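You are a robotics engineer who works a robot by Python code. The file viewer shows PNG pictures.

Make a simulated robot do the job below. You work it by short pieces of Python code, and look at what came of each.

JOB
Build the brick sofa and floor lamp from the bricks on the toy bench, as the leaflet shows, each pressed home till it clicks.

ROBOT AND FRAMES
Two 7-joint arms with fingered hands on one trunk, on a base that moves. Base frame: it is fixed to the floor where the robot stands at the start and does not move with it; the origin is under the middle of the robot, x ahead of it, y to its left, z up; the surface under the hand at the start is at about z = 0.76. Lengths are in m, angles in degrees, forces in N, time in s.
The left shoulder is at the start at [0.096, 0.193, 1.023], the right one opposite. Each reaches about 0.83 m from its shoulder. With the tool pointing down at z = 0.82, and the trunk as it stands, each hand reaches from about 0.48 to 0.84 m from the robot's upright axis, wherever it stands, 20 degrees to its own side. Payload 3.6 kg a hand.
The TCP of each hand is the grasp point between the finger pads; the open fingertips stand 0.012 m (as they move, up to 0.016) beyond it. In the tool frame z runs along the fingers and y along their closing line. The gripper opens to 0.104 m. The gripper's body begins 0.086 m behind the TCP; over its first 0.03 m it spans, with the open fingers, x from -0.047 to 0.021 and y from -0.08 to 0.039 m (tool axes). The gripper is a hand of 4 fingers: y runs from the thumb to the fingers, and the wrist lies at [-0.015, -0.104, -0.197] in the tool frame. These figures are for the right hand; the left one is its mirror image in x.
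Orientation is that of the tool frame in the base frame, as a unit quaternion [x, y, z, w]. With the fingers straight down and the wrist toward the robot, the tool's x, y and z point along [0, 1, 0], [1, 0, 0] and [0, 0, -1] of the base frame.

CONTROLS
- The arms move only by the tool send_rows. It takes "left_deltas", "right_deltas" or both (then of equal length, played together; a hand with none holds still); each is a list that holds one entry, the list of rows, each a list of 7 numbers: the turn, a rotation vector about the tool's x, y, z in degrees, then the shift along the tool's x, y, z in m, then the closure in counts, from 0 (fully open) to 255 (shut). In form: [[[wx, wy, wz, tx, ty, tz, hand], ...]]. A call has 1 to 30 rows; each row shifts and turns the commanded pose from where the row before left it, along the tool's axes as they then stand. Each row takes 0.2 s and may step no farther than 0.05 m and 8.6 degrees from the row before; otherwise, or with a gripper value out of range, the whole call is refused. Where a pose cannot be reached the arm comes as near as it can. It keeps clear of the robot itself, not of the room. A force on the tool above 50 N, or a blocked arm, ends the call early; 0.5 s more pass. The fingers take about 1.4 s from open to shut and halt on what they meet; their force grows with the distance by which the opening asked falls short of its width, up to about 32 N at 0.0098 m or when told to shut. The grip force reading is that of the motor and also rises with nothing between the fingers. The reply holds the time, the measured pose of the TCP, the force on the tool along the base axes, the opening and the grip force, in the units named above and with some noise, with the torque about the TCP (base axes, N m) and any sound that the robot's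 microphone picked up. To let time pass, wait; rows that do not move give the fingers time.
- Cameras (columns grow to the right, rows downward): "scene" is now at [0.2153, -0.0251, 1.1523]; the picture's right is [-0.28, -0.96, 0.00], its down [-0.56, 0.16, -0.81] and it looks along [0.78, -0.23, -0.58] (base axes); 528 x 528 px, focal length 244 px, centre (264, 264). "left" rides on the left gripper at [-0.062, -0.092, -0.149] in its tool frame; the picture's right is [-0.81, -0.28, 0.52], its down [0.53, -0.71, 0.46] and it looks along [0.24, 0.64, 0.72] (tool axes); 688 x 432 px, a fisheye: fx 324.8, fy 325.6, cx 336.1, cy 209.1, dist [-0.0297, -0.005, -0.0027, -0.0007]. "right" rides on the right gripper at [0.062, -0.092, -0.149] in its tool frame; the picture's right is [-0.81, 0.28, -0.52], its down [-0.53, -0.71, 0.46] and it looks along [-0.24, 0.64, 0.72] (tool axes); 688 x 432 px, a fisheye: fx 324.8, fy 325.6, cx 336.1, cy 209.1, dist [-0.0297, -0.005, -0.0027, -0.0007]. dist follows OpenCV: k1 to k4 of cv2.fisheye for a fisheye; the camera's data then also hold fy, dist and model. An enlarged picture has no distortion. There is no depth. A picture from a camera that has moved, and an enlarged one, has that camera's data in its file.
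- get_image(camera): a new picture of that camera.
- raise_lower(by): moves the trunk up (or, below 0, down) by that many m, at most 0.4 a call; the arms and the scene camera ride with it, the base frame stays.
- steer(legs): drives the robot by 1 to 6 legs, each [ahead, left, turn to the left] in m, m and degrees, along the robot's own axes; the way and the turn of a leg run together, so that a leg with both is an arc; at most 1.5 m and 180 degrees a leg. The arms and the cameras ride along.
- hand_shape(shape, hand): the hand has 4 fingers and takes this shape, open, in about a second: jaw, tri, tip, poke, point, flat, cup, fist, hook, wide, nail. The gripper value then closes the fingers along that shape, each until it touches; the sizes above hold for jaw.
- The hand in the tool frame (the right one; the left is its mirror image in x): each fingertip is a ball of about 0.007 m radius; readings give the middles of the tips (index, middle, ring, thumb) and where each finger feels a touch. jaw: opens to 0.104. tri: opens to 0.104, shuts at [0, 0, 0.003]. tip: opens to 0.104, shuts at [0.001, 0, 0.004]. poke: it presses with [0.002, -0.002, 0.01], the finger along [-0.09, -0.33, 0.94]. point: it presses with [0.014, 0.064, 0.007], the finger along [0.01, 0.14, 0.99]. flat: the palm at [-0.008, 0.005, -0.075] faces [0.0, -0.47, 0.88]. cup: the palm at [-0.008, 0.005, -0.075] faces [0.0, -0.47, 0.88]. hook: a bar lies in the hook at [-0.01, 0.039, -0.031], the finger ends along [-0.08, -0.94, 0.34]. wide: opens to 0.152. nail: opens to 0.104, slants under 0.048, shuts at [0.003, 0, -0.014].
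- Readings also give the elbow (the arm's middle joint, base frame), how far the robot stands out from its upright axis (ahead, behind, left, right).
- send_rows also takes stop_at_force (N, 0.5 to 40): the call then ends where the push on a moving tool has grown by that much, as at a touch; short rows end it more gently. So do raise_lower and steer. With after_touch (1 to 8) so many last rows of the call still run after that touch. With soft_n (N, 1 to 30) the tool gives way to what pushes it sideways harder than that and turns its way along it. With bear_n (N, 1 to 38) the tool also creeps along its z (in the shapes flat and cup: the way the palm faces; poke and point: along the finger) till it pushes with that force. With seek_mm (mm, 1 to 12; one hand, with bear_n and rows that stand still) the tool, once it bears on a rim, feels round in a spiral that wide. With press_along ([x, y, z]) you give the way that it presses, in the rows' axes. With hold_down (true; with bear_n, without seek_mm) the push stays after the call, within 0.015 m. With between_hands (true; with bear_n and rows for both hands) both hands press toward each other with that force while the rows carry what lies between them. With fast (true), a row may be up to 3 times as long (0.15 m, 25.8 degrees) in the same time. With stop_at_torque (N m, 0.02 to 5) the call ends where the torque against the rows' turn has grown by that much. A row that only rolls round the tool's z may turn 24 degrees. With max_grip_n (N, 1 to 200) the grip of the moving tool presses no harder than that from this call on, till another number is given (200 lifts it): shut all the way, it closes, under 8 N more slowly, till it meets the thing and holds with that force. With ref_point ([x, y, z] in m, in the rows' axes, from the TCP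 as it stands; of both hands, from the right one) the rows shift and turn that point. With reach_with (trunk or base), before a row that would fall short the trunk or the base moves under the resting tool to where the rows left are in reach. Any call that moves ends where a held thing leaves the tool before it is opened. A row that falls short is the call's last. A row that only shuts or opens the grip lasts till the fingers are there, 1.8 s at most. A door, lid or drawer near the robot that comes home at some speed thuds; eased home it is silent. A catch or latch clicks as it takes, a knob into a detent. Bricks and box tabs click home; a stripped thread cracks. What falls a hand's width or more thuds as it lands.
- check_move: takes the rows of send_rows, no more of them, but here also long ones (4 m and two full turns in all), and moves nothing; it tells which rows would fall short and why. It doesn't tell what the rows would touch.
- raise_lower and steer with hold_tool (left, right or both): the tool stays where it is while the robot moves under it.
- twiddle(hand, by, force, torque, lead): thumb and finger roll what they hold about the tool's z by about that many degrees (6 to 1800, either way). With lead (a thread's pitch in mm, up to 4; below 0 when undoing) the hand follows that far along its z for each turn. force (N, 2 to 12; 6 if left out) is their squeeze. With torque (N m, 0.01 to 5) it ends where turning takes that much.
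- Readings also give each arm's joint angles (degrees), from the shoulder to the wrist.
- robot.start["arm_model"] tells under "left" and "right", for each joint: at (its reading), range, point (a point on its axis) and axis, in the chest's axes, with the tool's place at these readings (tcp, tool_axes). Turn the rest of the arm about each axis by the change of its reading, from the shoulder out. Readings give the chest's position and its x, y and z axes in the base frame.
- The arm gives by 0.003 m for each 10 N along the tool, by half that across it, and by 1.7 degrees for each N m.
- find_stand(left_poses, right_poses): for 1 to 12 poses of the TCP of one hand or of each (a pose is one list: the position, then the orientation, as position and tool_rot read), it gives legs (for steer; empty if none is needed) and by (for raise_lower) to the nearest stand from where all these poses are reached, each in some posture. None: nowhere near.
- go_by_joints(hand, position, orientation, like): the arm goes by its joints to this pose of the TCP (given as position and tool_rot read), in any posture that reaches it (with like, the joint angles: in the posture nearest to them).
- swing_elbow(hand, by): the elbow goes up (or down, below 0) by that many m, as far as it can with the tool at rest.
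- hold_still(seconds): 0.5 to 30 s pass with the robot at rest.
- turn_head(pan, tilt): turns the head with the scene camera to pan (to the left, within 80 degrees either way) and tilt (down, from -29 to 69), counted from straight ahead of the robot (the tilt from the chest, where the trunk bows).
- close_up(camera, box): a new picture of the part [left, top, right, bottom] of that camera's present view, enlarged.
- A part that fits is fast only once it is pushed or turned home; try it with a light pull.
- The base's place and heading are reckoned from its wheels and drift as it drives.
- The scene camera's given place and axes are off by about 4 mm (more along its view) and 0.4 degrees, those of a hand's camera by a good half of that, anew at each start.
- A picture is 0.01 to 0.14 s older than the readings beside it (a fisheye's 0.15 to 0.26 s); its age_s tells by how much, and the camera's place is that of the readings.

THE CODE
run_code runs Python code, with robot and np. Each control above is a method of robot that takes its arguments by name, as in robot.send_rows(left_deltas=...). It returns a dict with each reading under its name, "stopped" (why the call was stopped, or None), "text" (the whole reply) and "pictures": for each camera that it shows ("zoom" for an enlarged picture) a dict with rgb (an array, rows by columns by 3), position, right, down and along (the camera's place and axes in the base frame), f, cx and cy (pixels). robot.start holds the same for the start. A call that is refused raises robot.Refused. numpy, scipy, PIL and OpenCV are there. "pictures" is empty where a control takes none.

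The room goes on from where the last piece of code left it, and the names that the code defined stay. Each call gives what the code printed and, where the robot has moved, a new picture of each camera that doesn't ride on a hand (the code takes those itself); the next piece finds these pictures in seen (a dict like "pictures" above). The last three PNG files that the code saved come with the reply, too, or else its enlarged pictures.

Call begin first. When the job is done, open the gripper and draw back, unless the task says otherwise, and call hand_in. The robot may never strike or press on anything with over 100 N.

Request:
begin()

```text
The code runs in /workdir/runs/start0.
clock: 0.0
left_position: [0.5122, 0.2066, 1.0196]
left_tool_rot: [0.707, 0.707, 0.0, 0.0]
left_contact_force: [0.2, 1.1, 0.7]
left_wrist_torque: [0.0, -0.01, -0.01]
left_grip_width: 0.1037
left_grasp_force: 0.0
left_shape: jaw
left_fingertips: [[-0.0056, 0.0583, 0.0035], [0.0114, 0.0572, 0.004], [0.0282, 0.0602, -0.0001], [0.0005, -0.0594, 0.0026]]
left_joint angles: [118.6, 46.9, -37.8, 115.7, 68.4, -115.2, 50.1]
left_elbow: [0.3229, 0.4101, 1.0134]
right_position: [0.4499, -0.2335, 1.0192]
right_tool_rot: [0.707, 0.707, 0.0, 0.001]
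right_contact_force: [0.3, 0.7, 0.1]
right_wrist_torque: [-0.03, -0.06, 0.01]
right_grip_width: 0.1037
right_grasp_force: 0.2
right_shape: jaw
right_fingertips: [[0.0064, 0.0581, 0.0034], [-0.0112, 0.0591, 0.0045], [-0.0281, 0.0592, 0.0009], [-0.0012, -0.0591, 0.0023]]
right_joint angles: [117.8, 57.6, -33.6, 127.0, -100.3, 115.1, -124.6]
right_elbow: [0.2771, -0.447, 1.0196]
trunk travel left (down, up): [-0.25, 0.286]
robot x, y, heading: [-0.0044, -0.0034, 0.0]
stands out: [0.588, 0.292, 0.486, 0.525]
chest position: [0.0796, 0.0013, 1.0338]
chest axes: [[0.8012, 0.0, -0.5984], [0.0, 1.0, 0.0], [0.5984, 0.0, 0.8012]]
head pan, tilt: [-16.4, 35.5]
at 0 s; pictures: scene
```

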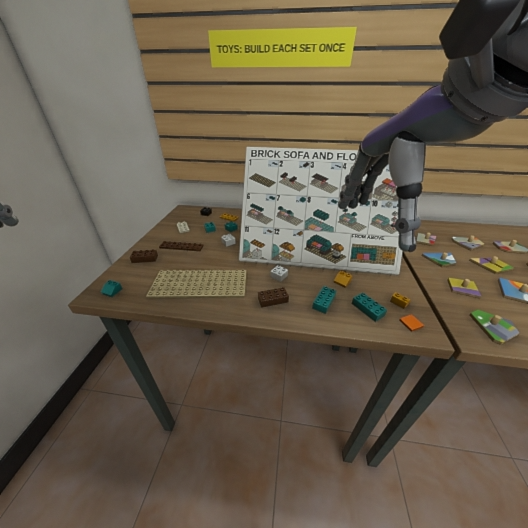

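```python
print(robot.start.keys())
print(robot.start['arm_model'])
r=robot.close_up(camera='scene', box=[232,135,412,285])
print(r['text'])
print({k:(v if k!='rgb' else v.shape) for k,v in r['pictures']['zoom'].items()})
r=robot.close_up(camera='scene', box=[85,190,265,330])
r=robot.close_up(camera='scene', box=[250,230,440,350])
```

```text
dict_keys(['stopped', 'text', 'clock', 'left_position', 'left_tool_rot', 'left_contact_force', 'left_wrist_torque', 'left_grip_width', 'left_grasp_force', 'left_shape', 'left_fingertips', 'left_joint angles', 'left_elbow', 'right_position', 'right_tool_rot', 'right_contact_force', 'right_wrist_torque', 'right_grip_width', 'right_grasp_force', 'right_shape', 'right_fingertips', 'right_joint angles', 'right_elbow', 'trunk travel left (down, up)', 'robot x, y, heading', 'stands out', 'chest position', 'chest axes', 'head pan, tilt', 'pictures', 'arm_model'])
{'left': {'at': [118.55, 46.9, -37.85, 115.73, 68.39, -115.17, 50.13], 'range': [[-66.0, 170.0], [-23.0, 147.0], [-147.0, 147.0], [2.0, 144.0], [-164.0, 164.0], [-115.0, 115.0], [-172.0, 172.0]], 'point': [[0.02, 0.1246, 0.0], [0.02, 0.1926, 0.0], [0.0762, 0.261, 0.0306], [0.2077, 0.4082, 0.1284], [0.201, 0.3581, 0.2107], [0.1529, 0.222, 0.3431], [0.2057, 0.222, 0.3277]], 'axis': [[0.0, -1.0, 0.0], [-0.4779, 0.0, 0.8784], [-0.6002, -0.7302, -0.3265], [0.7997, -0.5395, -0.2634], [0.246, 0.6946, -0.676], [-0.2147, -0.6411, -0.7369], [-0.9601, 0.0, 0.2797]], 'slides': [False, False, False, False, False, False, False], 'tcp': [0.3546, 0.207, 0.2476], 'tool_axes': [[0.0, 1.0, 0.0], [0.8012, 0.0001, 0.5984], [0.5984, 0.0, -0.8012]]}, 'right': {'at': [117.75, 57.65, -33.63, 127.03, -100.28, 115.14, -124.59], 'range': [[-66.0, 170.0], [-23.0, 147.0], [-147.0, 147.0], [2.0, 144.0], [-164.0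, 164.0], [-115.0, 115.0], [-172.0, 172.0]], 'point': [[0.02, -0.1246, 0.0], [0.02, -0.1926, 0.0], [0.0643, -0.2717, 0.0233], [0.1685, -0.4475, 0.1056], [0.1557, -0.3933, 0.1846], [0.1039, -0.2473, 0.3044], [0.1567, -0.2473, 0.289]], 'axis': [[0.0, -1.0, 0.0], [0.4656, 0.0, -0.885], [0.4736, -0.8448, 0.2492], [-0.8803, -0.4456, 0.1626], [-0.2642, 0.7454, 0.612], [-0.2305, 0.5674, -0.7905], [0.9601, 0.0002, -0.2798]], 'slides': [False, False, False, False, False, False, False], 'tcp': [0.3056, -0.2323, 0.2089], 'tool_axes': [[-0.0003, 1.0, -0.0002], [0.8012, 0.0003, 0.5984], [0.5984, 0.0, -0.8012]]}}
2.93 times; it has an f, cx and cy of its own
{'position': array([ 0.2153, -0.0251,  1.1523]), 'right': array([-0.2825, -0.9593,  0.    ]), 'down': array([-0.557 ,  0.1641, -0.8141]), 'along': array([ 0.781 , -0.23  , -0.5807]), 'f': 716.4, 'cx': 93.9, 'cy': 422.4, 'age_s': 0.114, 'rgb': (528, 528, 3)}
at 0 s; pictures: 002_zoom.png, 003_zoom.png, 004_zoom.png
```

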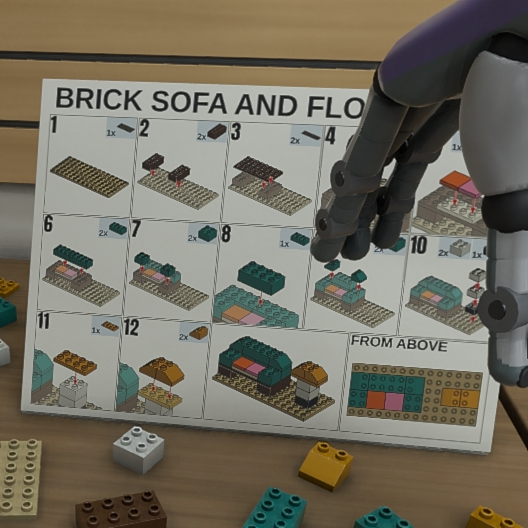

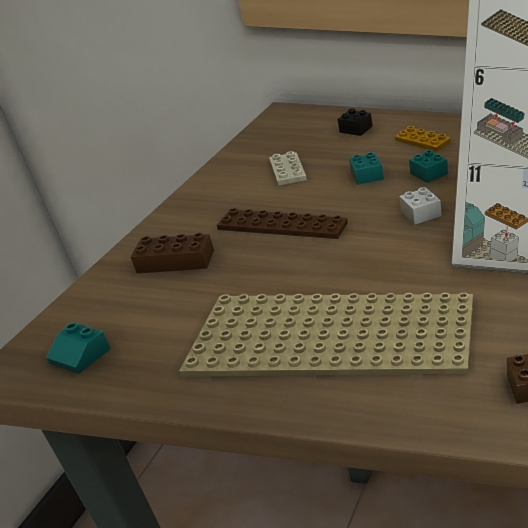

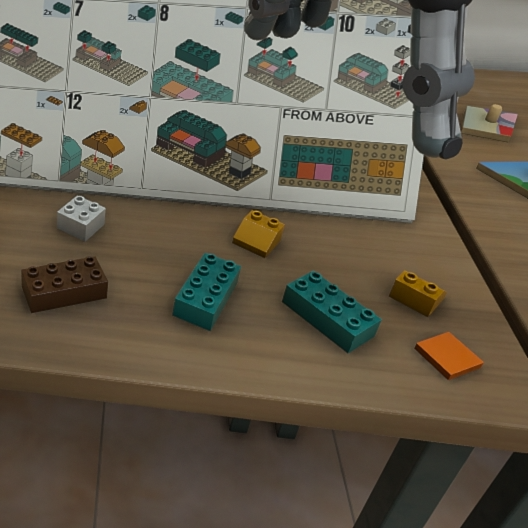

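```python
import cv2, time
from PIL import Image
from scipy.spatial.transform import Rotation as Rot
np.set_printoptions(precision=4, suppress=True, linewidth=160)
def ray(p,u,v):
    if p.get('dist') is not None:
        K=np.array([[p['f'],0,p['cx']],[0,p.get('fy',p['f']),p['cy']],[0,0,1]])
        xy=cv2.fisheye.undistortPoints(np.array([[[u,v]]],float),K,np.array(p['dist'],float))[0,0]
    else:
        xy=[(u-p['cx'])/p['f'],(v-p['cy'])/p['f']]
    d=np.array(p['along'])+xy[0]*np.array(p['right'])+xy[1]*np.array(p['down'])
    return d/np.linalg.norm(d)
def hit(p,u,v,z=0.76):
    d=ray(p,u,v); o=np.array(p['position']); return o+d*(z-o[2])/d[2]
def proj(p,P):
    P=np.atleast_2d(np.array(P,float))-np.array(p['position'])
    c=np.stack([P@np.array(p['right']),P@np.array(p['down']),P@np.array(p['along'])],1)
    if p.get('dist') is not None:
        K=np.array([[p['f'],0,p['cx']],[0,p.get('fy',p['f']),p['cy']],[0,0,1]])
        return cv2.fisheye.projectPoints(c[None],np.zeros(3),np.zeros(3),K,np.array(p['dist'],float))[0][0]
    return np.stack([p['cx']+p['f']*c[:,0]/c[:,2],p['cy']+p['f']*c[:,1]/c[:,2]],1)
def save(a,name,s=1):
    im=Image.fromarray(np.asarray(a).astype(np.uint8))
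    if s!=1: im=im.resize((int(im.width*s),int(im.height*s)),Image.LANCZOS)
    im.save(name)
s0=robot.start['pictures']['scene']
for uv in [(147,296),(246,296),(246,270),(158,270),(70,309),(450,358),(178,206),(238,261),(399,274),(412,322),(111,289)]:
    print(uv,hit(s0,*uv))
L=robot.get_image(camera='left'); R=robot.get_image(camera='right')
print(L['text']); print({k:(v if k!='rgb' else v.shape) for k,v in L['pictures']['left'].items()})
save(L['pictures']['left']['rgb'],'l.png',1.5); save(R['pictures']['right']['rgb'],'r.png',1.5)
```

```text
(147, 296) [0.6966 0.1182 0.76  ]
(246, 296) [ 0.6313 -0.1037  0.76  ]
(246, 270) [ 0.73   -0.1265  0.76  ]
(158, 270) [0.7965 0.0993 0.76  ]
(70, 309) [0.7    0.2768 0.76  ]
(450, 358) [ 0.3695 -0.4189  0.76  ]
(178, 206) [1.241  0.0446 0.76  ]
(238, 261) [ 0.7775 -0.1144  0.76  ]
(399, 274) [ 0.5999 -0.5066  0.76  ]
(412, 322) [ 0.4573 -0.4166  0.76  ]
(111, 289) [0.7476 0.204  0.76  ]
taken
{'position': array([0.4213, 0.1442, 1.17  ]), 'right': array([-0.2757, -0.8104, -0.517 ]), 'down': array([-0.7126,  0.5333, -0.4559]), 'along': array([ 0.6452,  0.2428, -0.7245]), 'f': 324.8, 'cx': 336.1, 'cy': 209.1, 'fy': 325.6, 'dist': array([-0.0297, -0.005 , -0.0027, -0.0007]), 'model': 'fisheye', 'age_s': 0.168, 'rgb': (432, 688, 3)}
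at 0 s; pictures: l.png, r.png
```

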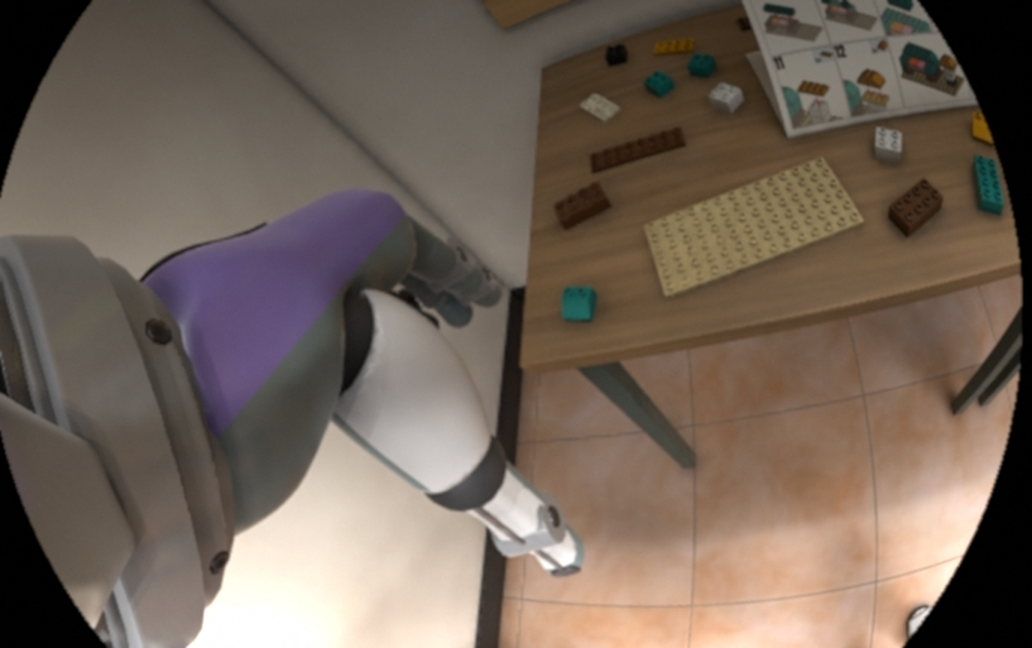

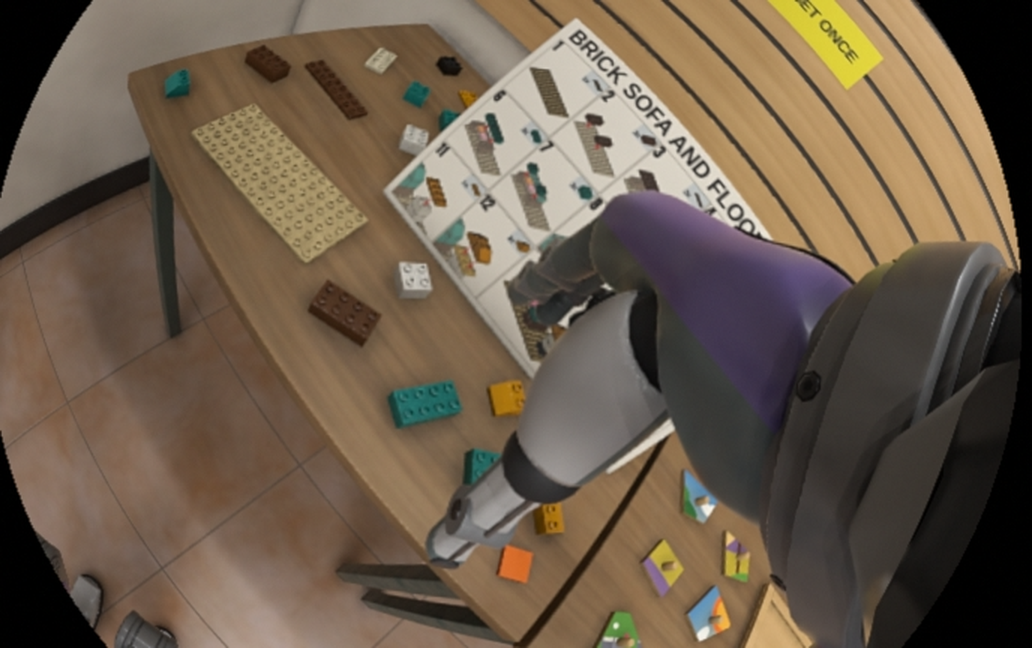

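```python
ST={'r':robot.start}
def upd(r):
    if 'left_position' in r: ST['r']=r
    return r
def pose(h):
    r=ST['r']; return np.array(r[h+'_position'],float), Rot.from_quat(r[h+'_tool_rot'])
GR={'left':0,'right':0}
def brief(r,h):
    p=np.array(r[h+'_position']); Rm=Rot.from_quat(r[h+'_tool_rot']).as_matrix()
    s=f"t={r['clock']} {h} p={p} y={Rm[:,1].round(3)} z={Rm[:,2].round(3)} F={r[h+'_contact_force']} T={r[h+'_wrist_torque']} w={r[h+'_grip_width']} gf={r[h+'_grasp_force']} stop={r['stopped']}"
    print(s)
    keys=('clock','left_','right_','trunk travel','robot x','stands out','chest','head pan')
    for l in r['text'].split('\n'):
        if l and not l.startswith(keys): print('   >',l)
def mkrows(p0,R0,p1,R1,g,step=0.04,ang=8.0,n=None):
    rv=(R0.inv()*R1).as_rotvec(degrees=True)
    d=np.array(p1)-np.array(p0)
    if n is None: n=int(max(1,np.ceil(np.linalg.norm(d)/step),np.ceil(np.linalg.norm(rv)/ang)))
    rows=[];Rc=R0
    for i in range(n):
        t=Rc.inv().apply(d/n)
        rows.append([*map(float,rv/n),*map(float,t),int(g)])
        Rc=Rc*Rot.from_rotvec(rv/n,degrees=True)
    return rows
def goto(h,p1=None,R1=None,g=None,step=0.04,ang=8.0,n=None,still=0,v=True,**kw):
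    p0,R0=pose(h)
    if p1 is None:p1=p0
    if R1 is None:R1=R0
    if g is None:g=GR[h]
    GR[h]=g
    rows=mkrows(p0,R0,p1,R1,g,step,ang,n)+[[0,0,0,0,0,0,int(g)]]*still
    while rows:
        r=upd(robot.send_rows(**{h+'_deltas':[rows[:30]]},**kw)); rows=rows[30:]
        if r['stopped']: break
    if v: brief(r,h)
    return r
def Rdown(yaw):
    # fingers down, tool y (thumb->fingers) along base heading yaw
    return Rot.from_euler('z',yaw,degrees=True)*Rot.from_matrix(np.array([[0,1,0],[1,0,0],[0,0,-1]]).T)
r=goto('right',[0.36,-0.45,1.04],Rdown(-20))
print(r['text']); print(r['pictures'].keys())
z=robot.close_up(camera='scene', box=[232,135,422,285])
```

```text
t=1.7 right p=[ 0.3593 -0.4488  1.0389] y=[ 0.94  -0.341 -0.005] z=[-0.003  0.005 -1.   ] F=[0.5, 0.1, 0.1] T=[0.01, 0.02, 0.01] w=0.1035 gf=0.0 stop=None
   > right joints allow a turn about the tool's z of: [160.0, -20.0]
clock: 1.7
left_position: [0.5122, 0.2068, 1.0195]
left_tool_rot: [0.707, 0.707, 0.0, 0.0]
left_contact_force: [-1.1, -0.1, 0.2]
left_wrist_torque: [-0.01, 0.0, 0.0]
left_grip_width: 0.1037
left_grasp_force: 0.1
left_shape: jaw
left_fingertips: [[-0.0056, 0.0583, 0.0035], [0.0114, 0.0572, 0.004], [0.0282, 0.0602, -0.0001], [0.0005, -0.0594, 0.0026]]
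left_joint angles: [118.6, 47.0, -37.9, 115.7, 68.5, -115.1, 50.2]
left_elbow: [0.3229, 0.4101, 1.0134]
right_position: [0.3593, -0.4488, 1.0389]
right_tool_rot: [0.819, 0.574, 0.0, -0.003]
right_contact_force: [0.5, 0.1, 0.1]
right_wrist_torque: [0.01, 0.02, 0.01]
right_grip_width: 0.1035
right_grasp_force: 0.0
right_shape: jaw
right_fingertips: [[0.0064, 0.0581, 0.0034], [-0.0112, 0.0591, 0.0045], [-0.0281, 0.0592, 0.0009], [-0.0012, -0.0591, 0.0023]]
right_joint angles: [110.3, 106.3, -31.8, 118.5, -86.1, 94.4, -145.0]
right_elbow: [0.0319, -0.4951, 1.0676]
right joints allow a turn about the tool's z of: [160.0, -20.0]
trunk travel left (down, up): [-0.25, 0.286]
robot x, y, heading: [-0.0044, -0.0034, 0.0]
stands out: [0.588, 0.292, 0.487, 0.565]
chest position: [0.0797, 0.0013, 1.0337]
chest axes: [[0.8011, 0.0, -0.5985], [-0.0001, 1.0, 0.0], [0.5985, 0.0001, 0.8011]]
head pan, tilt: [-16.4, 35.5]
dict_keys([])
at 2 s; pictures: scene, 008_zoom.png
```

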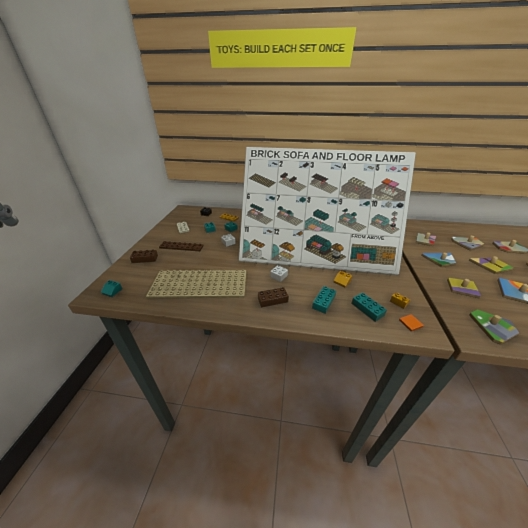

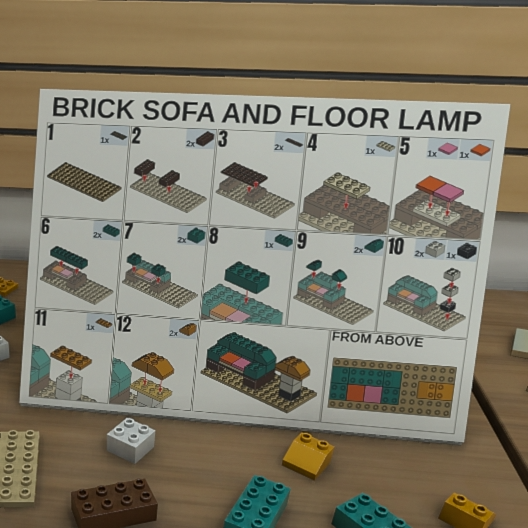

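```python
def zoom(cam,box):
    return robot.close_up(camera=cam, box=[float(b) for b in box])['pictures']['zoom']
zs=[]
for i,b in enumerate([[243,157,313,227],[303,157,373,227],[345,160,415,230],[238,198,308,268],[298,205,368,275],[340,205,410,275]]):
    zs.append(zoom('scene',b))
save(np.hstack([zs[0]['rgb'],zs[1]['rgb']]),'a.png',1.7)
save(np.hstack([zs[2]['rgb'],zs[3]['rgb']]),'b.png',1.7)
save(np.hstack([zs[4]['rgb'],zs[5]['rgb']]),'c.png',1.7)
print([z['f'] for z in zs])
```

```text
[1842.2, 1842.2, 1842.2, 1842.2, 1842.2, 1842.2]
at 2 s; pictures: a.png, b.png, c.png
```

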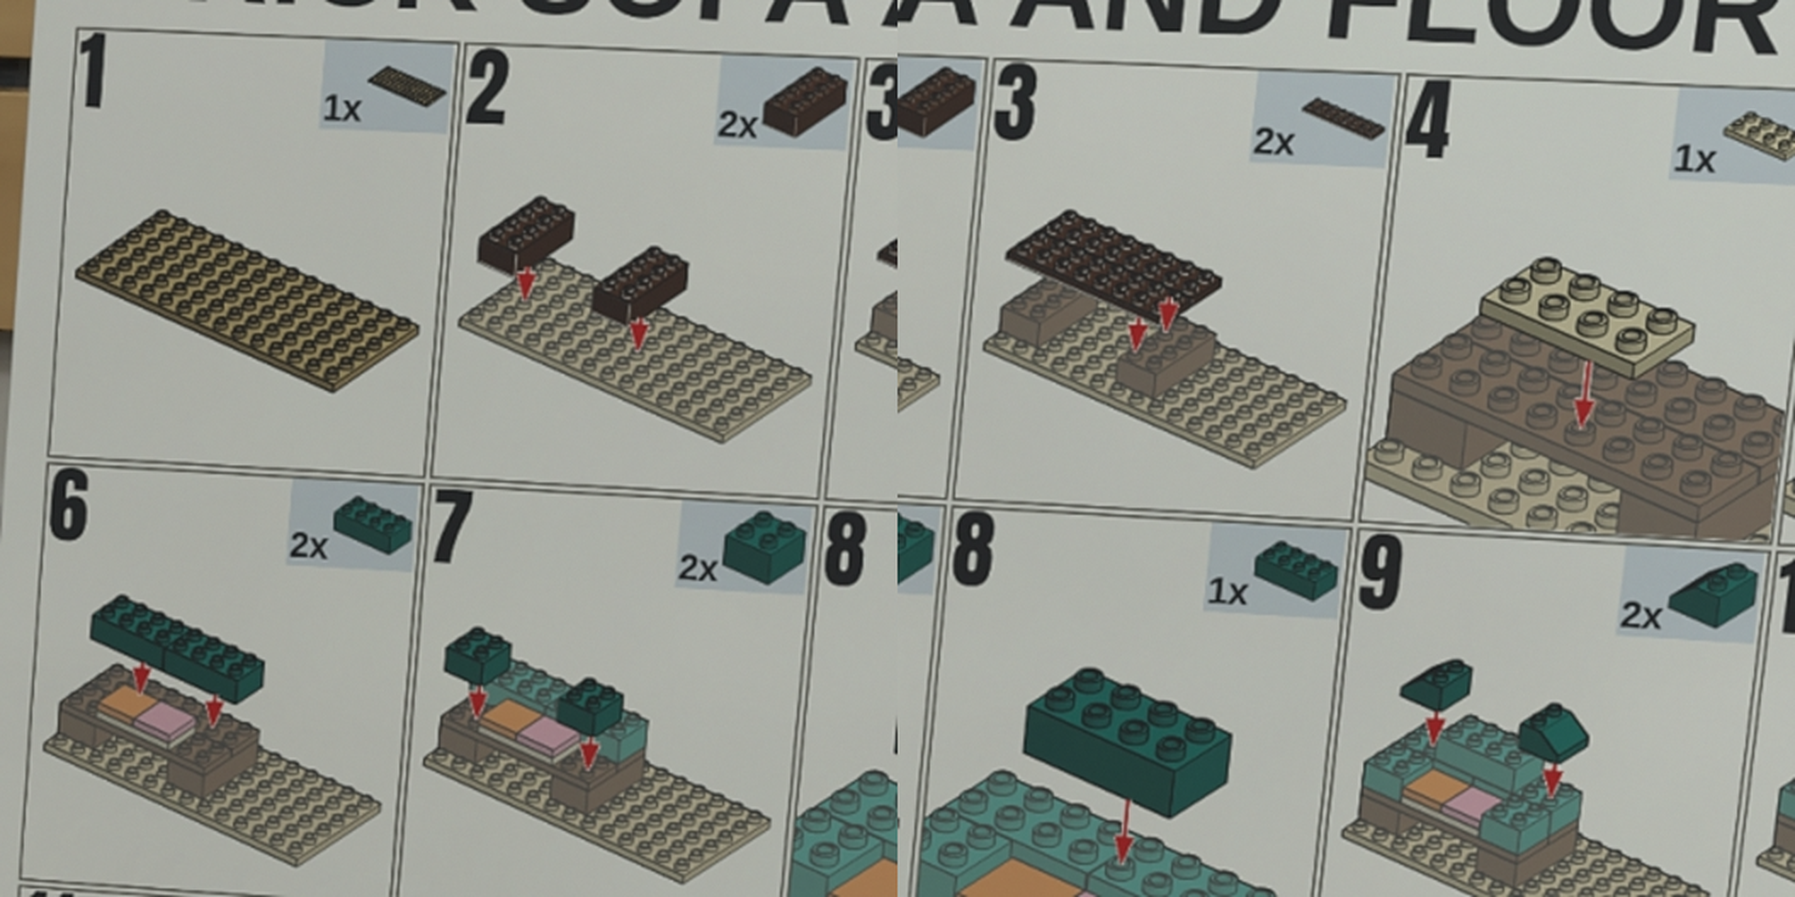

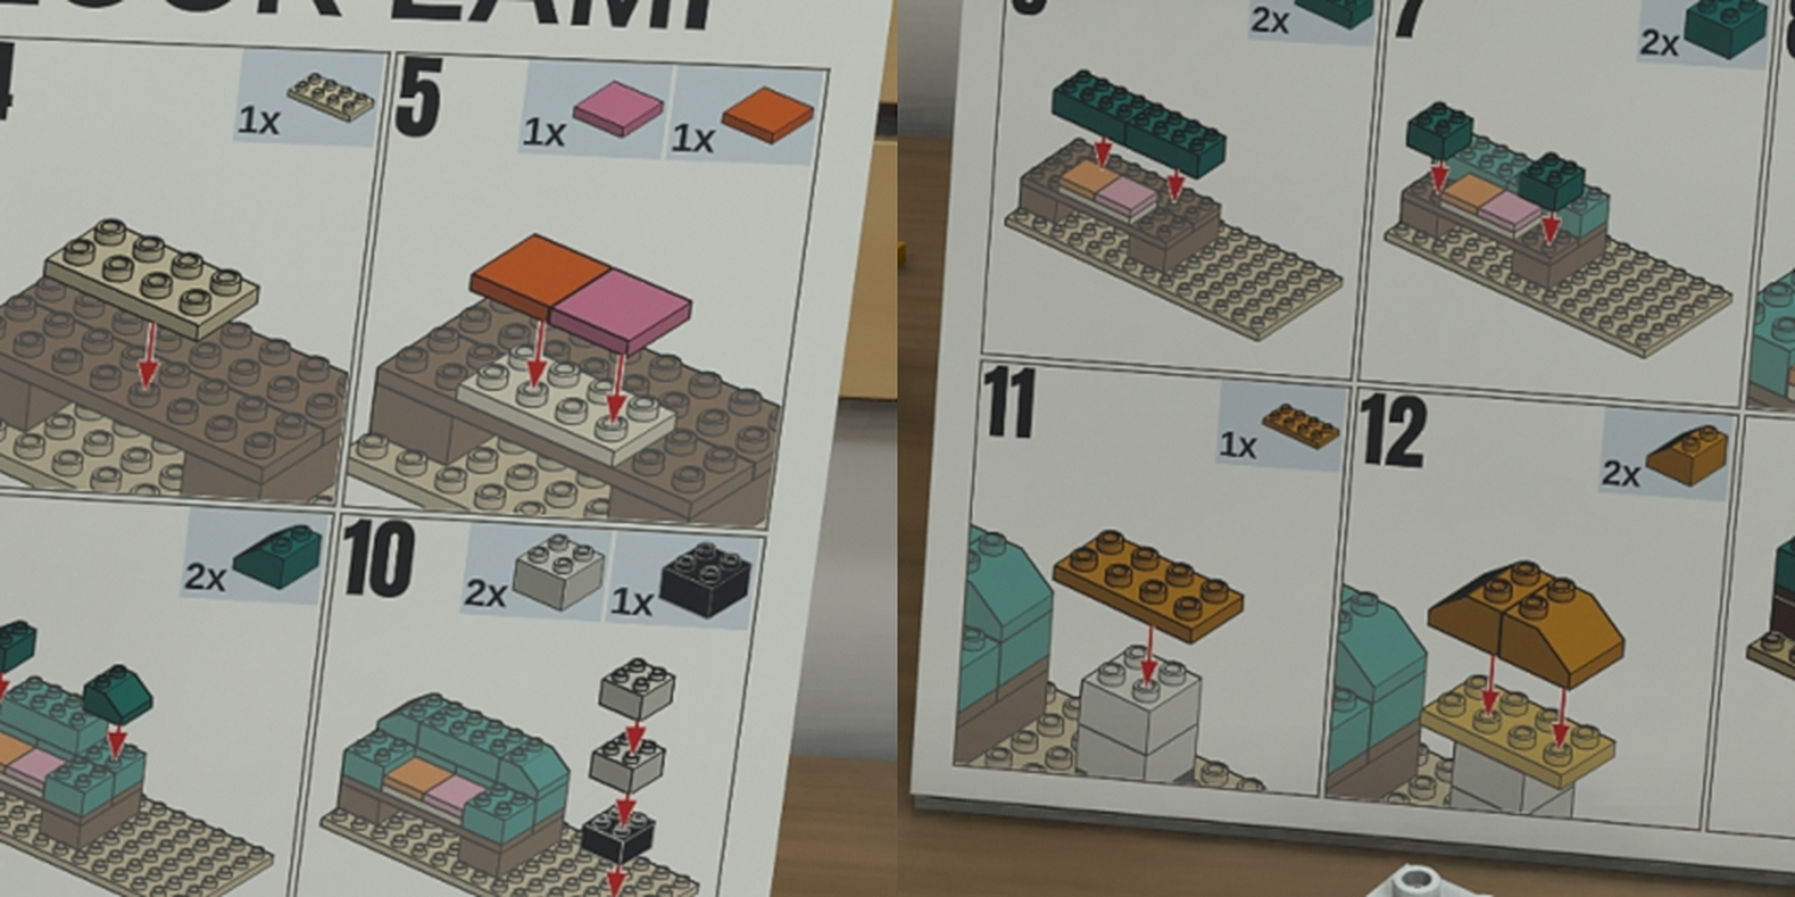

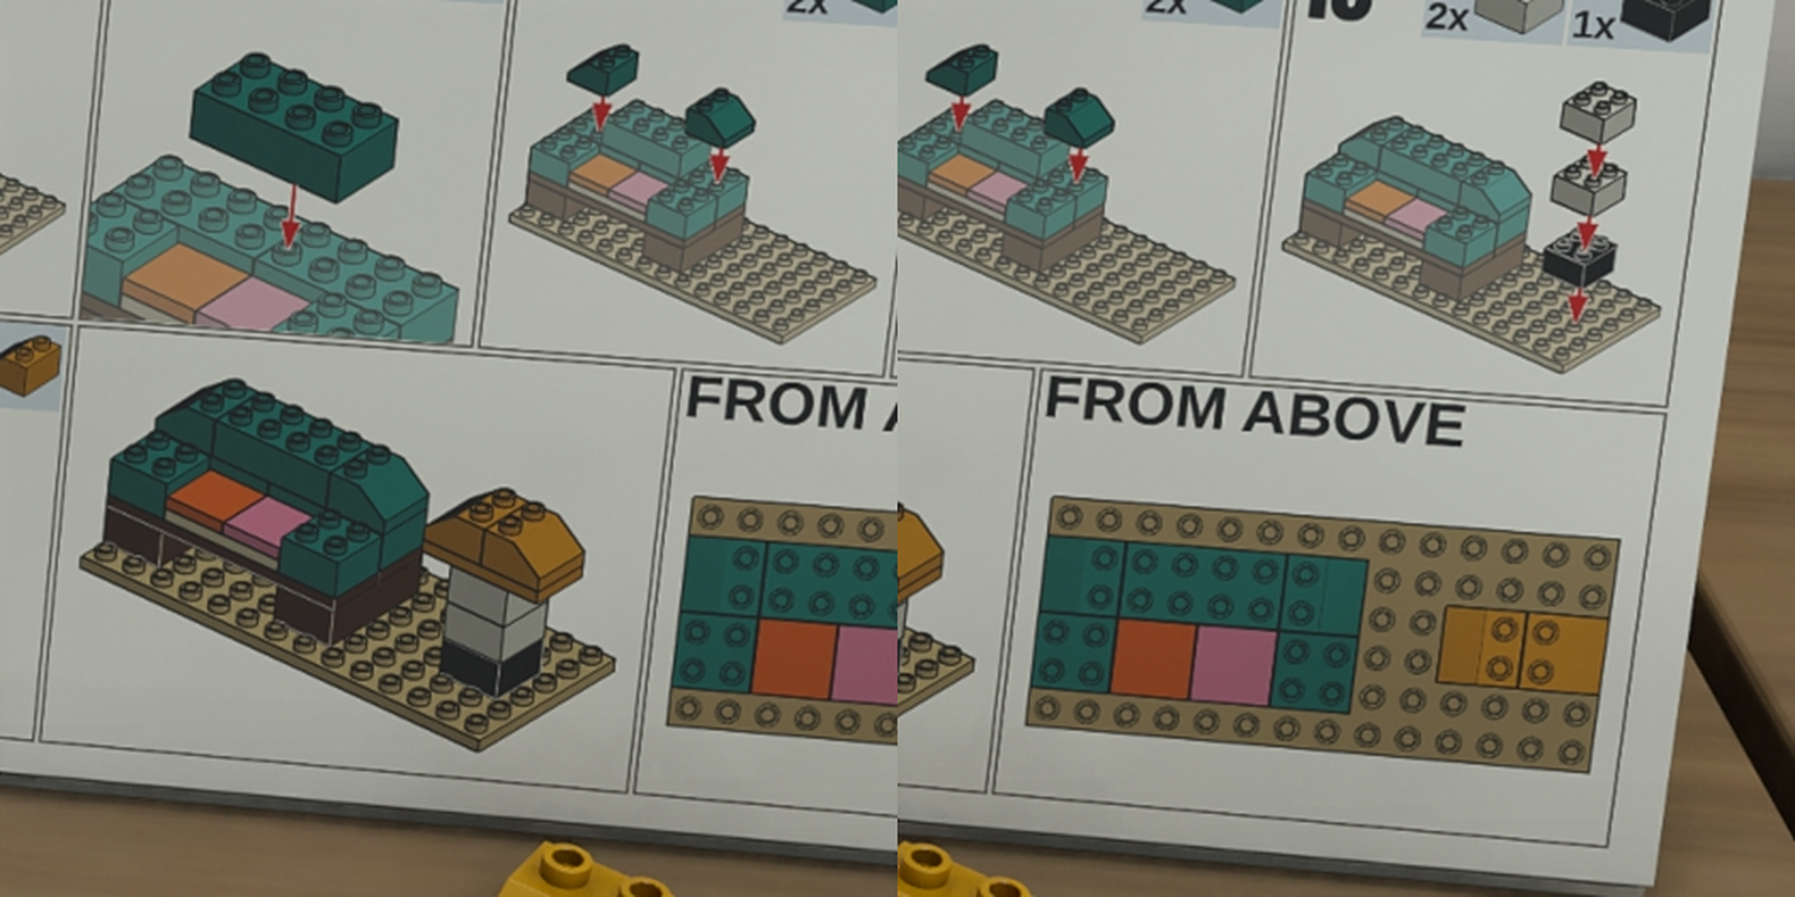

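```python
s1=seen['scene']
for uv in [(0,478),(108,350),(168,432),(347,462),(372,466)]:
    print(uv,hit(s1,*uv,z=0))
ims=[]
for pan,tilt in [(45,35),(-70,35),(0,69)]:
    r=upd(robot.turn_head(pan=pan,tilt=tilt))
    p=r['pictures'].get('scene') or robot.get_image(camera='scene')['pictures']['scene']
    ims.append(p)
save(np.hstack([p['rgb'] for p in ims]),'a.png',1.2)
r=upd(robot.turn_head(pan=-16,tilt=35))
print(r['pictures'].keys())
```

```text
(0, 478) [0.7479 0.8215 0.    ]
(108, 350) [1.2317 0.5602 0.    ]
(168, 432) [0.7292 0.2375 0.    ]
(347, 462) [ 0.4319 -0.4179  0.    ]
(372, 466) [ 0.3947 -0.5015  0.    ]
dict_keys([])
at 9 s; pictures: scene, a.png
```

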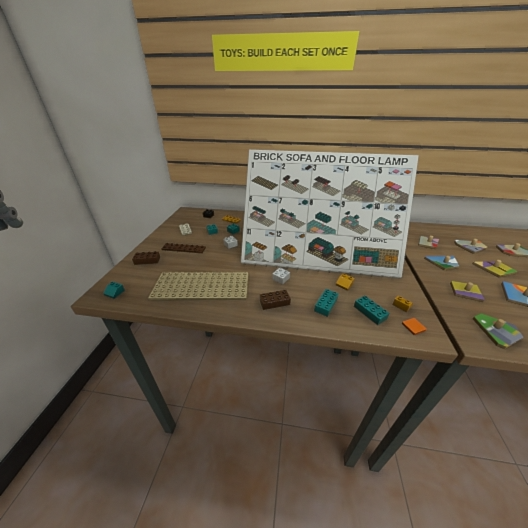

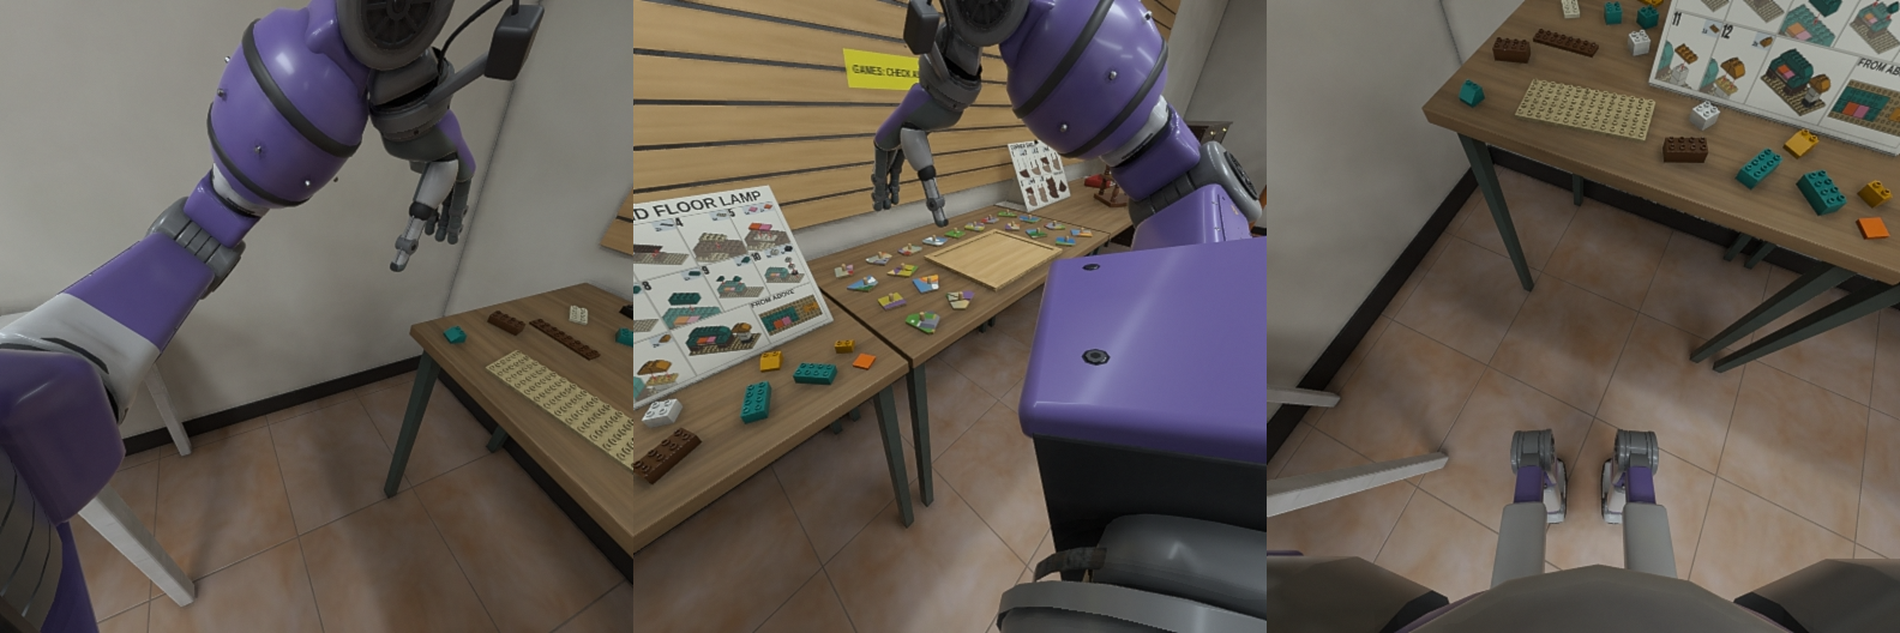

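```python
print(hit(ims[0],190/1.2,600/1.2,0),hit(ims[0],185/1.2,452/1.2,0))
print(hit(ims[2],(1445-1267)/1.2,458/1.2,0),hit(ims[2],(1338-1267)/1.2,398/1.2,0))
print(hit(ims[2],(1555-1267)/1.2,520/1.2,0))
r=upd(robot.raise_lower(by=0.25)); print(r['text'])
r=upd(robot.turn_head(pan=80,tilt=50)); a=robot.get_image(camera='scene')['pictures']['scene']
r=upd(robot.turn_head(pan=-16,tilt=45))
L=robot.get_image(camera='left')['pictures']['left']; R=robot.get_image(camera='right')['pictures']['right']
save(a['rgb'],'a.png');save(L['rgb'],'l.png',1.5);save(R['rgb'],'r.png',1.5)
```

```text
[0.0937 0.4804 0.    ] [0.2839 0.9247 0.    ]
[0.1006 0.4746 0.    ] [0.3    0.9006 0.    ]
[-0.0791  0.0923  0.    ]
clock: 12.7
left_position: [0.5124, 0.2074, 1.2697]
left_tool_rot: [0.708, 0.707, -0.001, 0.001]
left_contact_force: [0.2, -0.4, 0.4]
left_wrist_torque: [0.01, -0.03, -0.02]
left_grip_width: 0.1037
left_grasp_force: 0.2
left_shape: jaw
left_fingertips: [[-0.0056, 0.0583, 0.0035], [0.0114, 0.0572, 0.004], [0.0282, 0.0602, -0.0001], [0.0005, -0.0594, 0.0026]]
left_joint angles: [95.7, 39.9, -37.7, 102.4, 58.2, -111.7, 39.9]
left_elbow: [0.283, 0.3787, 1.2582]
right_position: [0.3602, -0.4491, 1.2884]
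right_tool_rot: [0.819, 0.574, -0.001, -0.003]
right_contact_force: [-0.5, 0.9, -0.2]
right_wrist_torque: [0.01, -0.01, 0.0]
right_grip_width: 0.1035
right_grasp_force: 0.0
right_shape: jaw
right_fingertips: [[0.0064, 0.0581, 0.0034], [-0.0112, 0.0591, 0.0045], [-0.0281, 0.0592, 0.0009], [-0.0012, -0.0591, 0.0023]]
right_joint angles: [54.9, 101.6, -5.4, 111.3, -90.5, 89.0, -143.3]
right_elbow: [0.0176, -0.497, 1.34]
trunk travel left (down, up): [-0.5, 0.036]
robot x, y, heading: [-0.0044, -0.0034, 0.0]
stands out: [0.589, 0.26, 0.458, 0.566]
chest position: [0.0146, 0.0001, 1.2824]
chest axes: [[0.964, 0.0, -0.2659], [0.0, 1.0, 0.0], [0.2659, 0.0, 0.964]]
head pan, tilt: [-15.9, 35.0]
at 17 s; pictures: scene, a.png, l.png, r.png
```

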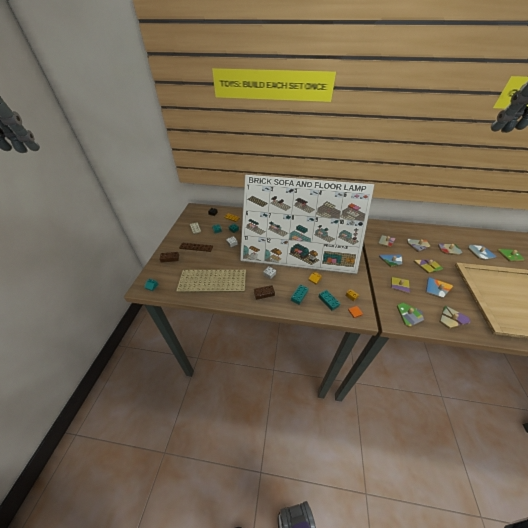

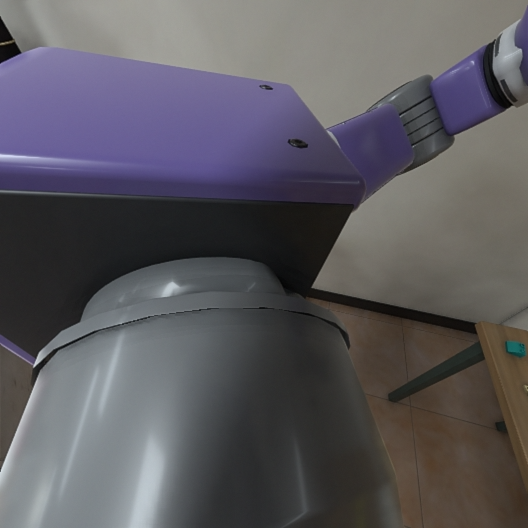

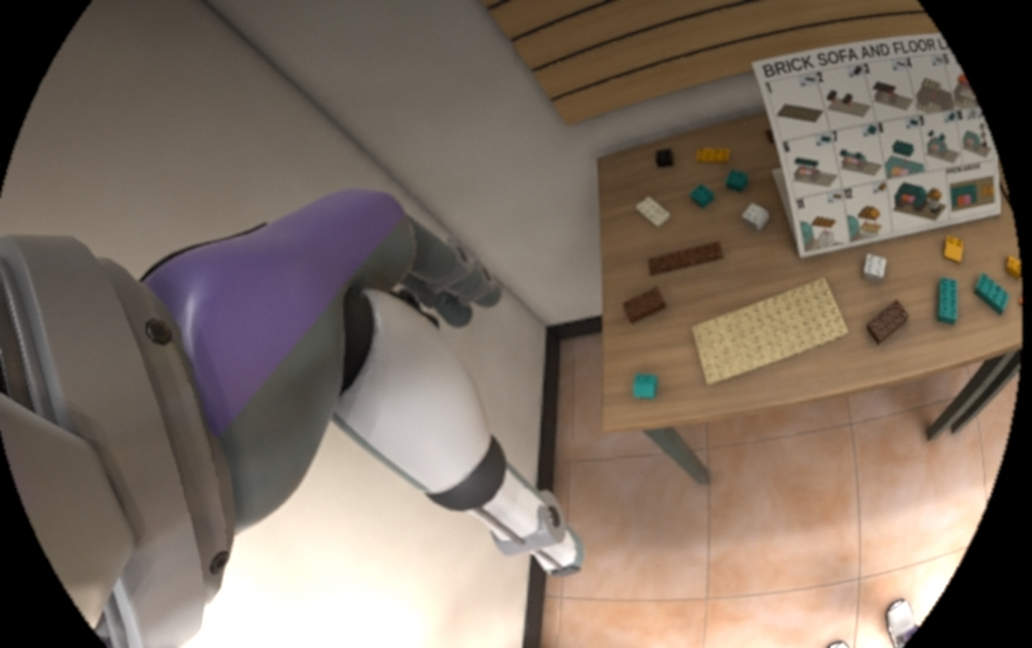

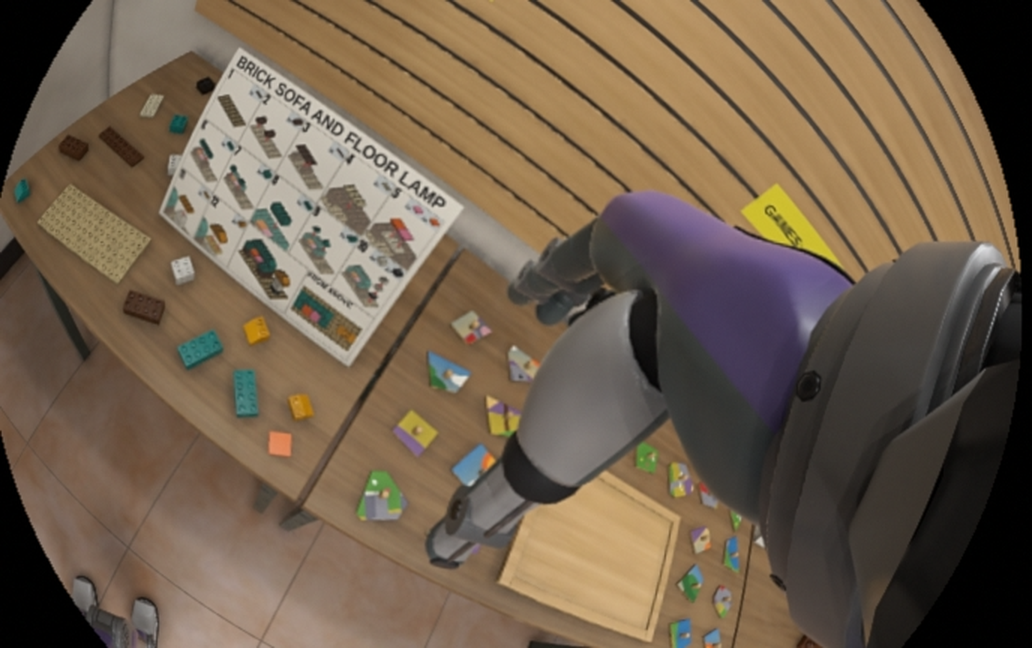

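```python
r=upd(robot.steer(legs=[[0.12,0.0,0],[0,0,-25.4],[0.02,0.09,0]])); print(r['text'])
r=upd(robot.turn_head(pan=0,tilt=45))
```

```text
clock: 20.9
left_position: [0.7253, 0.0383, 1.2714]
left_tool_rot: [0.847, 0.532, -0.001, 0.001]
left_contact_force: [0.9, 0.5, -0.5]
left_wrist_torque: [-0.04, -0.01, -0.01]
left_grip_width: 0.1037
left_grasp_force: 0.1
left_shape: jaw
left_fingertips: [[-0.0056, 0.0583, 0.0035], [0.0114, 0.0572, 0.004], [0.0282, 0.0602, -0.0001], [0.0005, -0.0594, 0.0026]]
left_joint angles: [95.9, 39.9, -37.7, 102.5, 58.3, -111.8, 40.0]
left_elbow: [0.5921, 0.29, 1.2565]
right_position: [0.3031, -0.4868, 1.2901]
right_tool_rot: [0.926, 0.377, 0.001, -0.001]
right_contact_force: [0.9, 0.3, 0.7]
right_wrist_torque: [0.02, -0.01, -0.03]
right_grip_width: 0.1035
right_grasp_force: 0.0
right_shape: jaw
right_fingertips: [[0.0064, 0.0581, 0.0034], [-0.0112, 0.0591, 0.0045], [-0.0281, 0.0592, 0.0009], [-0.0012, -0.0591, 0.0023]]
right_joint angles: [55.2, 101.7, -5.5, 111.3, -90.5, 89.1, -143.4]
right_elbow: [-0.028, -0.3868, 1.342]
trunk travel left (down, up): [-0.499, 0.037]
robot x, y, heading: [0.1718, 0.0718, -25.6]
stands out: [0.588, 0.26, 0.458, 0.566]
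chest position: [0.1858, 0.0674, 1.2813]
chest axes: [[0.8691, -0.4171, -0.2659], [0.4325, 0.9016, -0.0004], [0.2399, -0.1146, 0.964]]
head pan, tilt: [-15.9, 44.9]
at 22 s; pictures: scene
```

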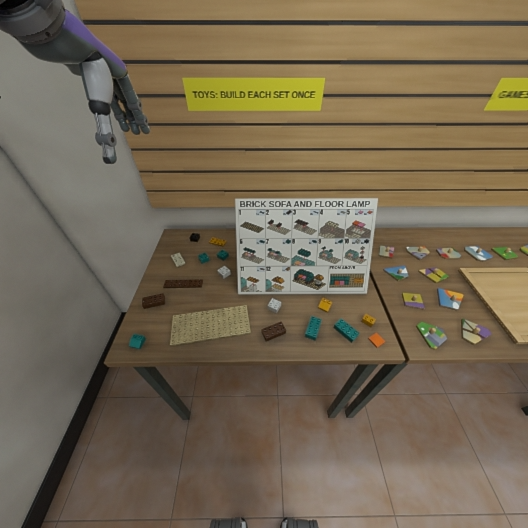

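```python
TY=-25.4; TO=np.array([0.1718,0.0718,0]); RT=Rot.from_euler('z',TY,degrees=True)
def toT(p): return RT.inv().apply(np.array(p,float)-TO)
def frT(p): return RT.apply(np.array(p,float))+TO
def picT(p):
    q=dict(p); q['position']=toT(p['position'])
    for k in ('right','down','along'): q[k]=RT.inv().apply(np.array(p[k],float))
    return q
def pose(h,r=None):
    r=r or ST['r']; return toT(r[h+'_position']), RT.inv()*Rot.from_quat(r[h+'_tool_rot'])
def force(h,r=None):
    r=r or ST['r']; return RT.inv().apply(np.array(r[h+'_contact_force'],float))
def yawof(R):
    y=R.as_matrix()[:,1]; return np.degrees(np.arctan2(y[1],y[0]))
def brief(r,h):
    p,R=pose(h,r); Rm=R.as_matrix()
    print(f"t={r['clock']} {h} p={p} yaw={yawof(R):.1f} z={Rm[:,2].round(3)} F={force(h,r).round(1)} T={RT.inv().apply(r[h+'_wrist_torque']).round(2)} w={r[h+'_grip_width']} gf={r[h+'_grasp_force']} stop={r['stopped']}")
    keys=('clock','left_','right_','trunk travel','robot x','stands out','chest','head pan','left joints allow','right joints allow')
    for l in r['text'].split('\n'):
        if l and not l.startswith(keys): print('   >',l)
def img(cam): return picT(robot.get_image(camera=cam)['pictures'][cam])
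def zoom(cam,box): return picT(robot.close_up(camera=cam, box=[float(b) for b in box])['pictures']['zoom'])
def chk(h,p1,R1):
    p0,R0=pose(h)
    rows=mkrows(p0,R0,p1,R1,GR[h],n=10)
    r=robot.check_move(**{h+'_deltas':[rows]}); print(r['text']); return r
s=picT(seen['scene'])
for uv in [(106,362),(404,361),(164,230),(237,293),(368,294),(170,345),(250,333),(247,306),(173,316)]:
    print(uv,hit(s,*uv))
print(pose('left')[0],pose('right')[0])
chk('left',[0.76,0.18,1.2],Rdown(-60))
chk('left',[0.78,0.12,1.2],Rdown(-40))
```

```text
(106, 362) [0.4017 0.4178 0.76  ]
(404, 361) [ 0.4007 -0.3723  0.76  ]
(164, 230) [0.9766 0.4281 0.76  ]
(237, 293) [0.6313 0.088  0.76  ]
(368, 294) [ 0.6251 -0.3453  0.76  ]
(170, 345) [0.4488 0.2611 0.76  ]
(250, 333) [0.4847 0.0396 0.76  ]
(247, 306) [0.579  0.0525 0.76  ]
(173, 316) [0.5431 0.2772 0.76  ]
[0.5143 0.2068 1.2716] [ 0.3582 -0.4487  1.2898]
left hand would fall short: row 8, 9, 10 (row 8: the arm is stretched; short by 0.025 m and 6.0 degrees; no clear posture reaches the last pose from here; it does with the base 0.2 m ahead and 0.0 to the left; with reach_with the robot looks for a place from which the rows are in reach)
left fingertips at the last pose, as now bent (base frame): [[0.934, -0.15, 1.196], [0.951, -0.15, 1.195], [0.968, -0.15, 1.199], [0.931, -0.033, 1.197]]
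left hand would fall short: row 8, 9, 10 (row 8: the arm is stretched; short by 0.023 m and 3.0 degrees; no clear posture reaches the last pose from here; it does with the base 0.2 m ahead and 0.0 to the left; with reach_with the robot looks for a place from which the rows are in reach)
left fingertips at the last pose, as now bent (base frame): [[0.946, -0.21, 1.196], [0.962, -0.204, 1.195], [0.978, -0.197, 1.199], [0.903, -0.101, 1.197]]
at 22 s; pictures: scene
```

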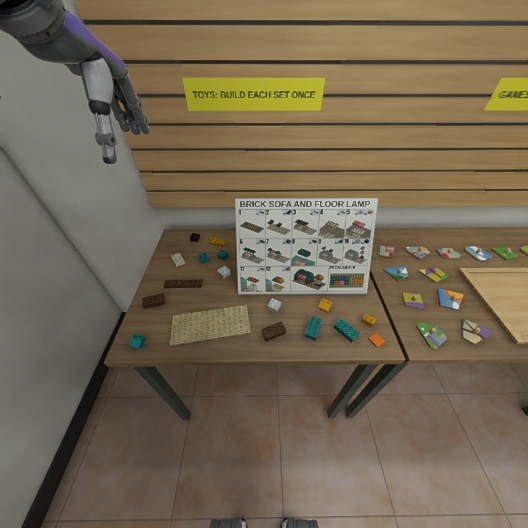

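```python
r=upd(robot.steer(legs=[[0.12,0.06,0]])); brief(r,'left'); print(r['robot x, y, heading'],r['stands out'])
chk('left',[0.84,0.16,1.22],Rdown(-30))
```

```text
t=23.8 left p=[0.6353 0.2659 1.2692] yaw=-0.4 z=[ 0.002 -0.001 -1.   ] F=[ 0.2 -0.4  0.4] T=[0.   0.   0.02] w=0.1037 gf=0.0 stop=None
[0.3079, 0.0749, -25.9] [0.59, 0.26, 0.458, 0.566]
left hand would fall short: row 10 (row 10: the arm is stretched; short by 0.016 m and 2.0 degrees; no clear posture reaches the last pose from here; it does with the base 0.1 m ahead and 0.0 to the left; it does with the tool turned by [-5.0, -30.0, 0.0] degrees about the base axes; with reach_with the robot looks for a place from which the rows are in reach)
left fingertips at the last pose, as now bent (base frame): [[1.026, -0.195, 1.218], [1.04, -0.186, 1.217], [1.055, -0.178, 1.221], [0.964, -0.096, 1.219]]
at 24 s; pictures: scene
```

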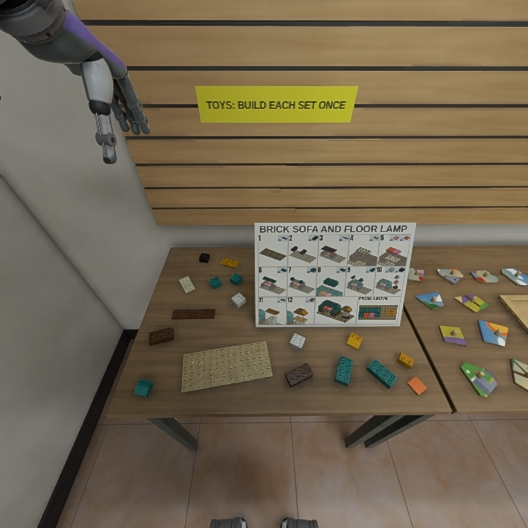

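```python
r=goto('left',[0.81,0.24,1.24],Rdown(-20))
L=img('left'); print(L['position'],L['along']); save(L['rgb'],'l.png',1.7)
```

```text
t=25.3 left p=[0.8076 0.2387 1.2422] yaw=-19.7 z=[-0.01  -0.005 -1.   ] F=[-0.5 -1.5 -0.2] T=[ 0.01 -0.02  0.03] w=0.1037 gf=0.1 stop=None
[0.7035 0.2121 1.392 ] [ 0.683   0.0095 -0.7304]
at 25 s; pictures: scene, l.png
```

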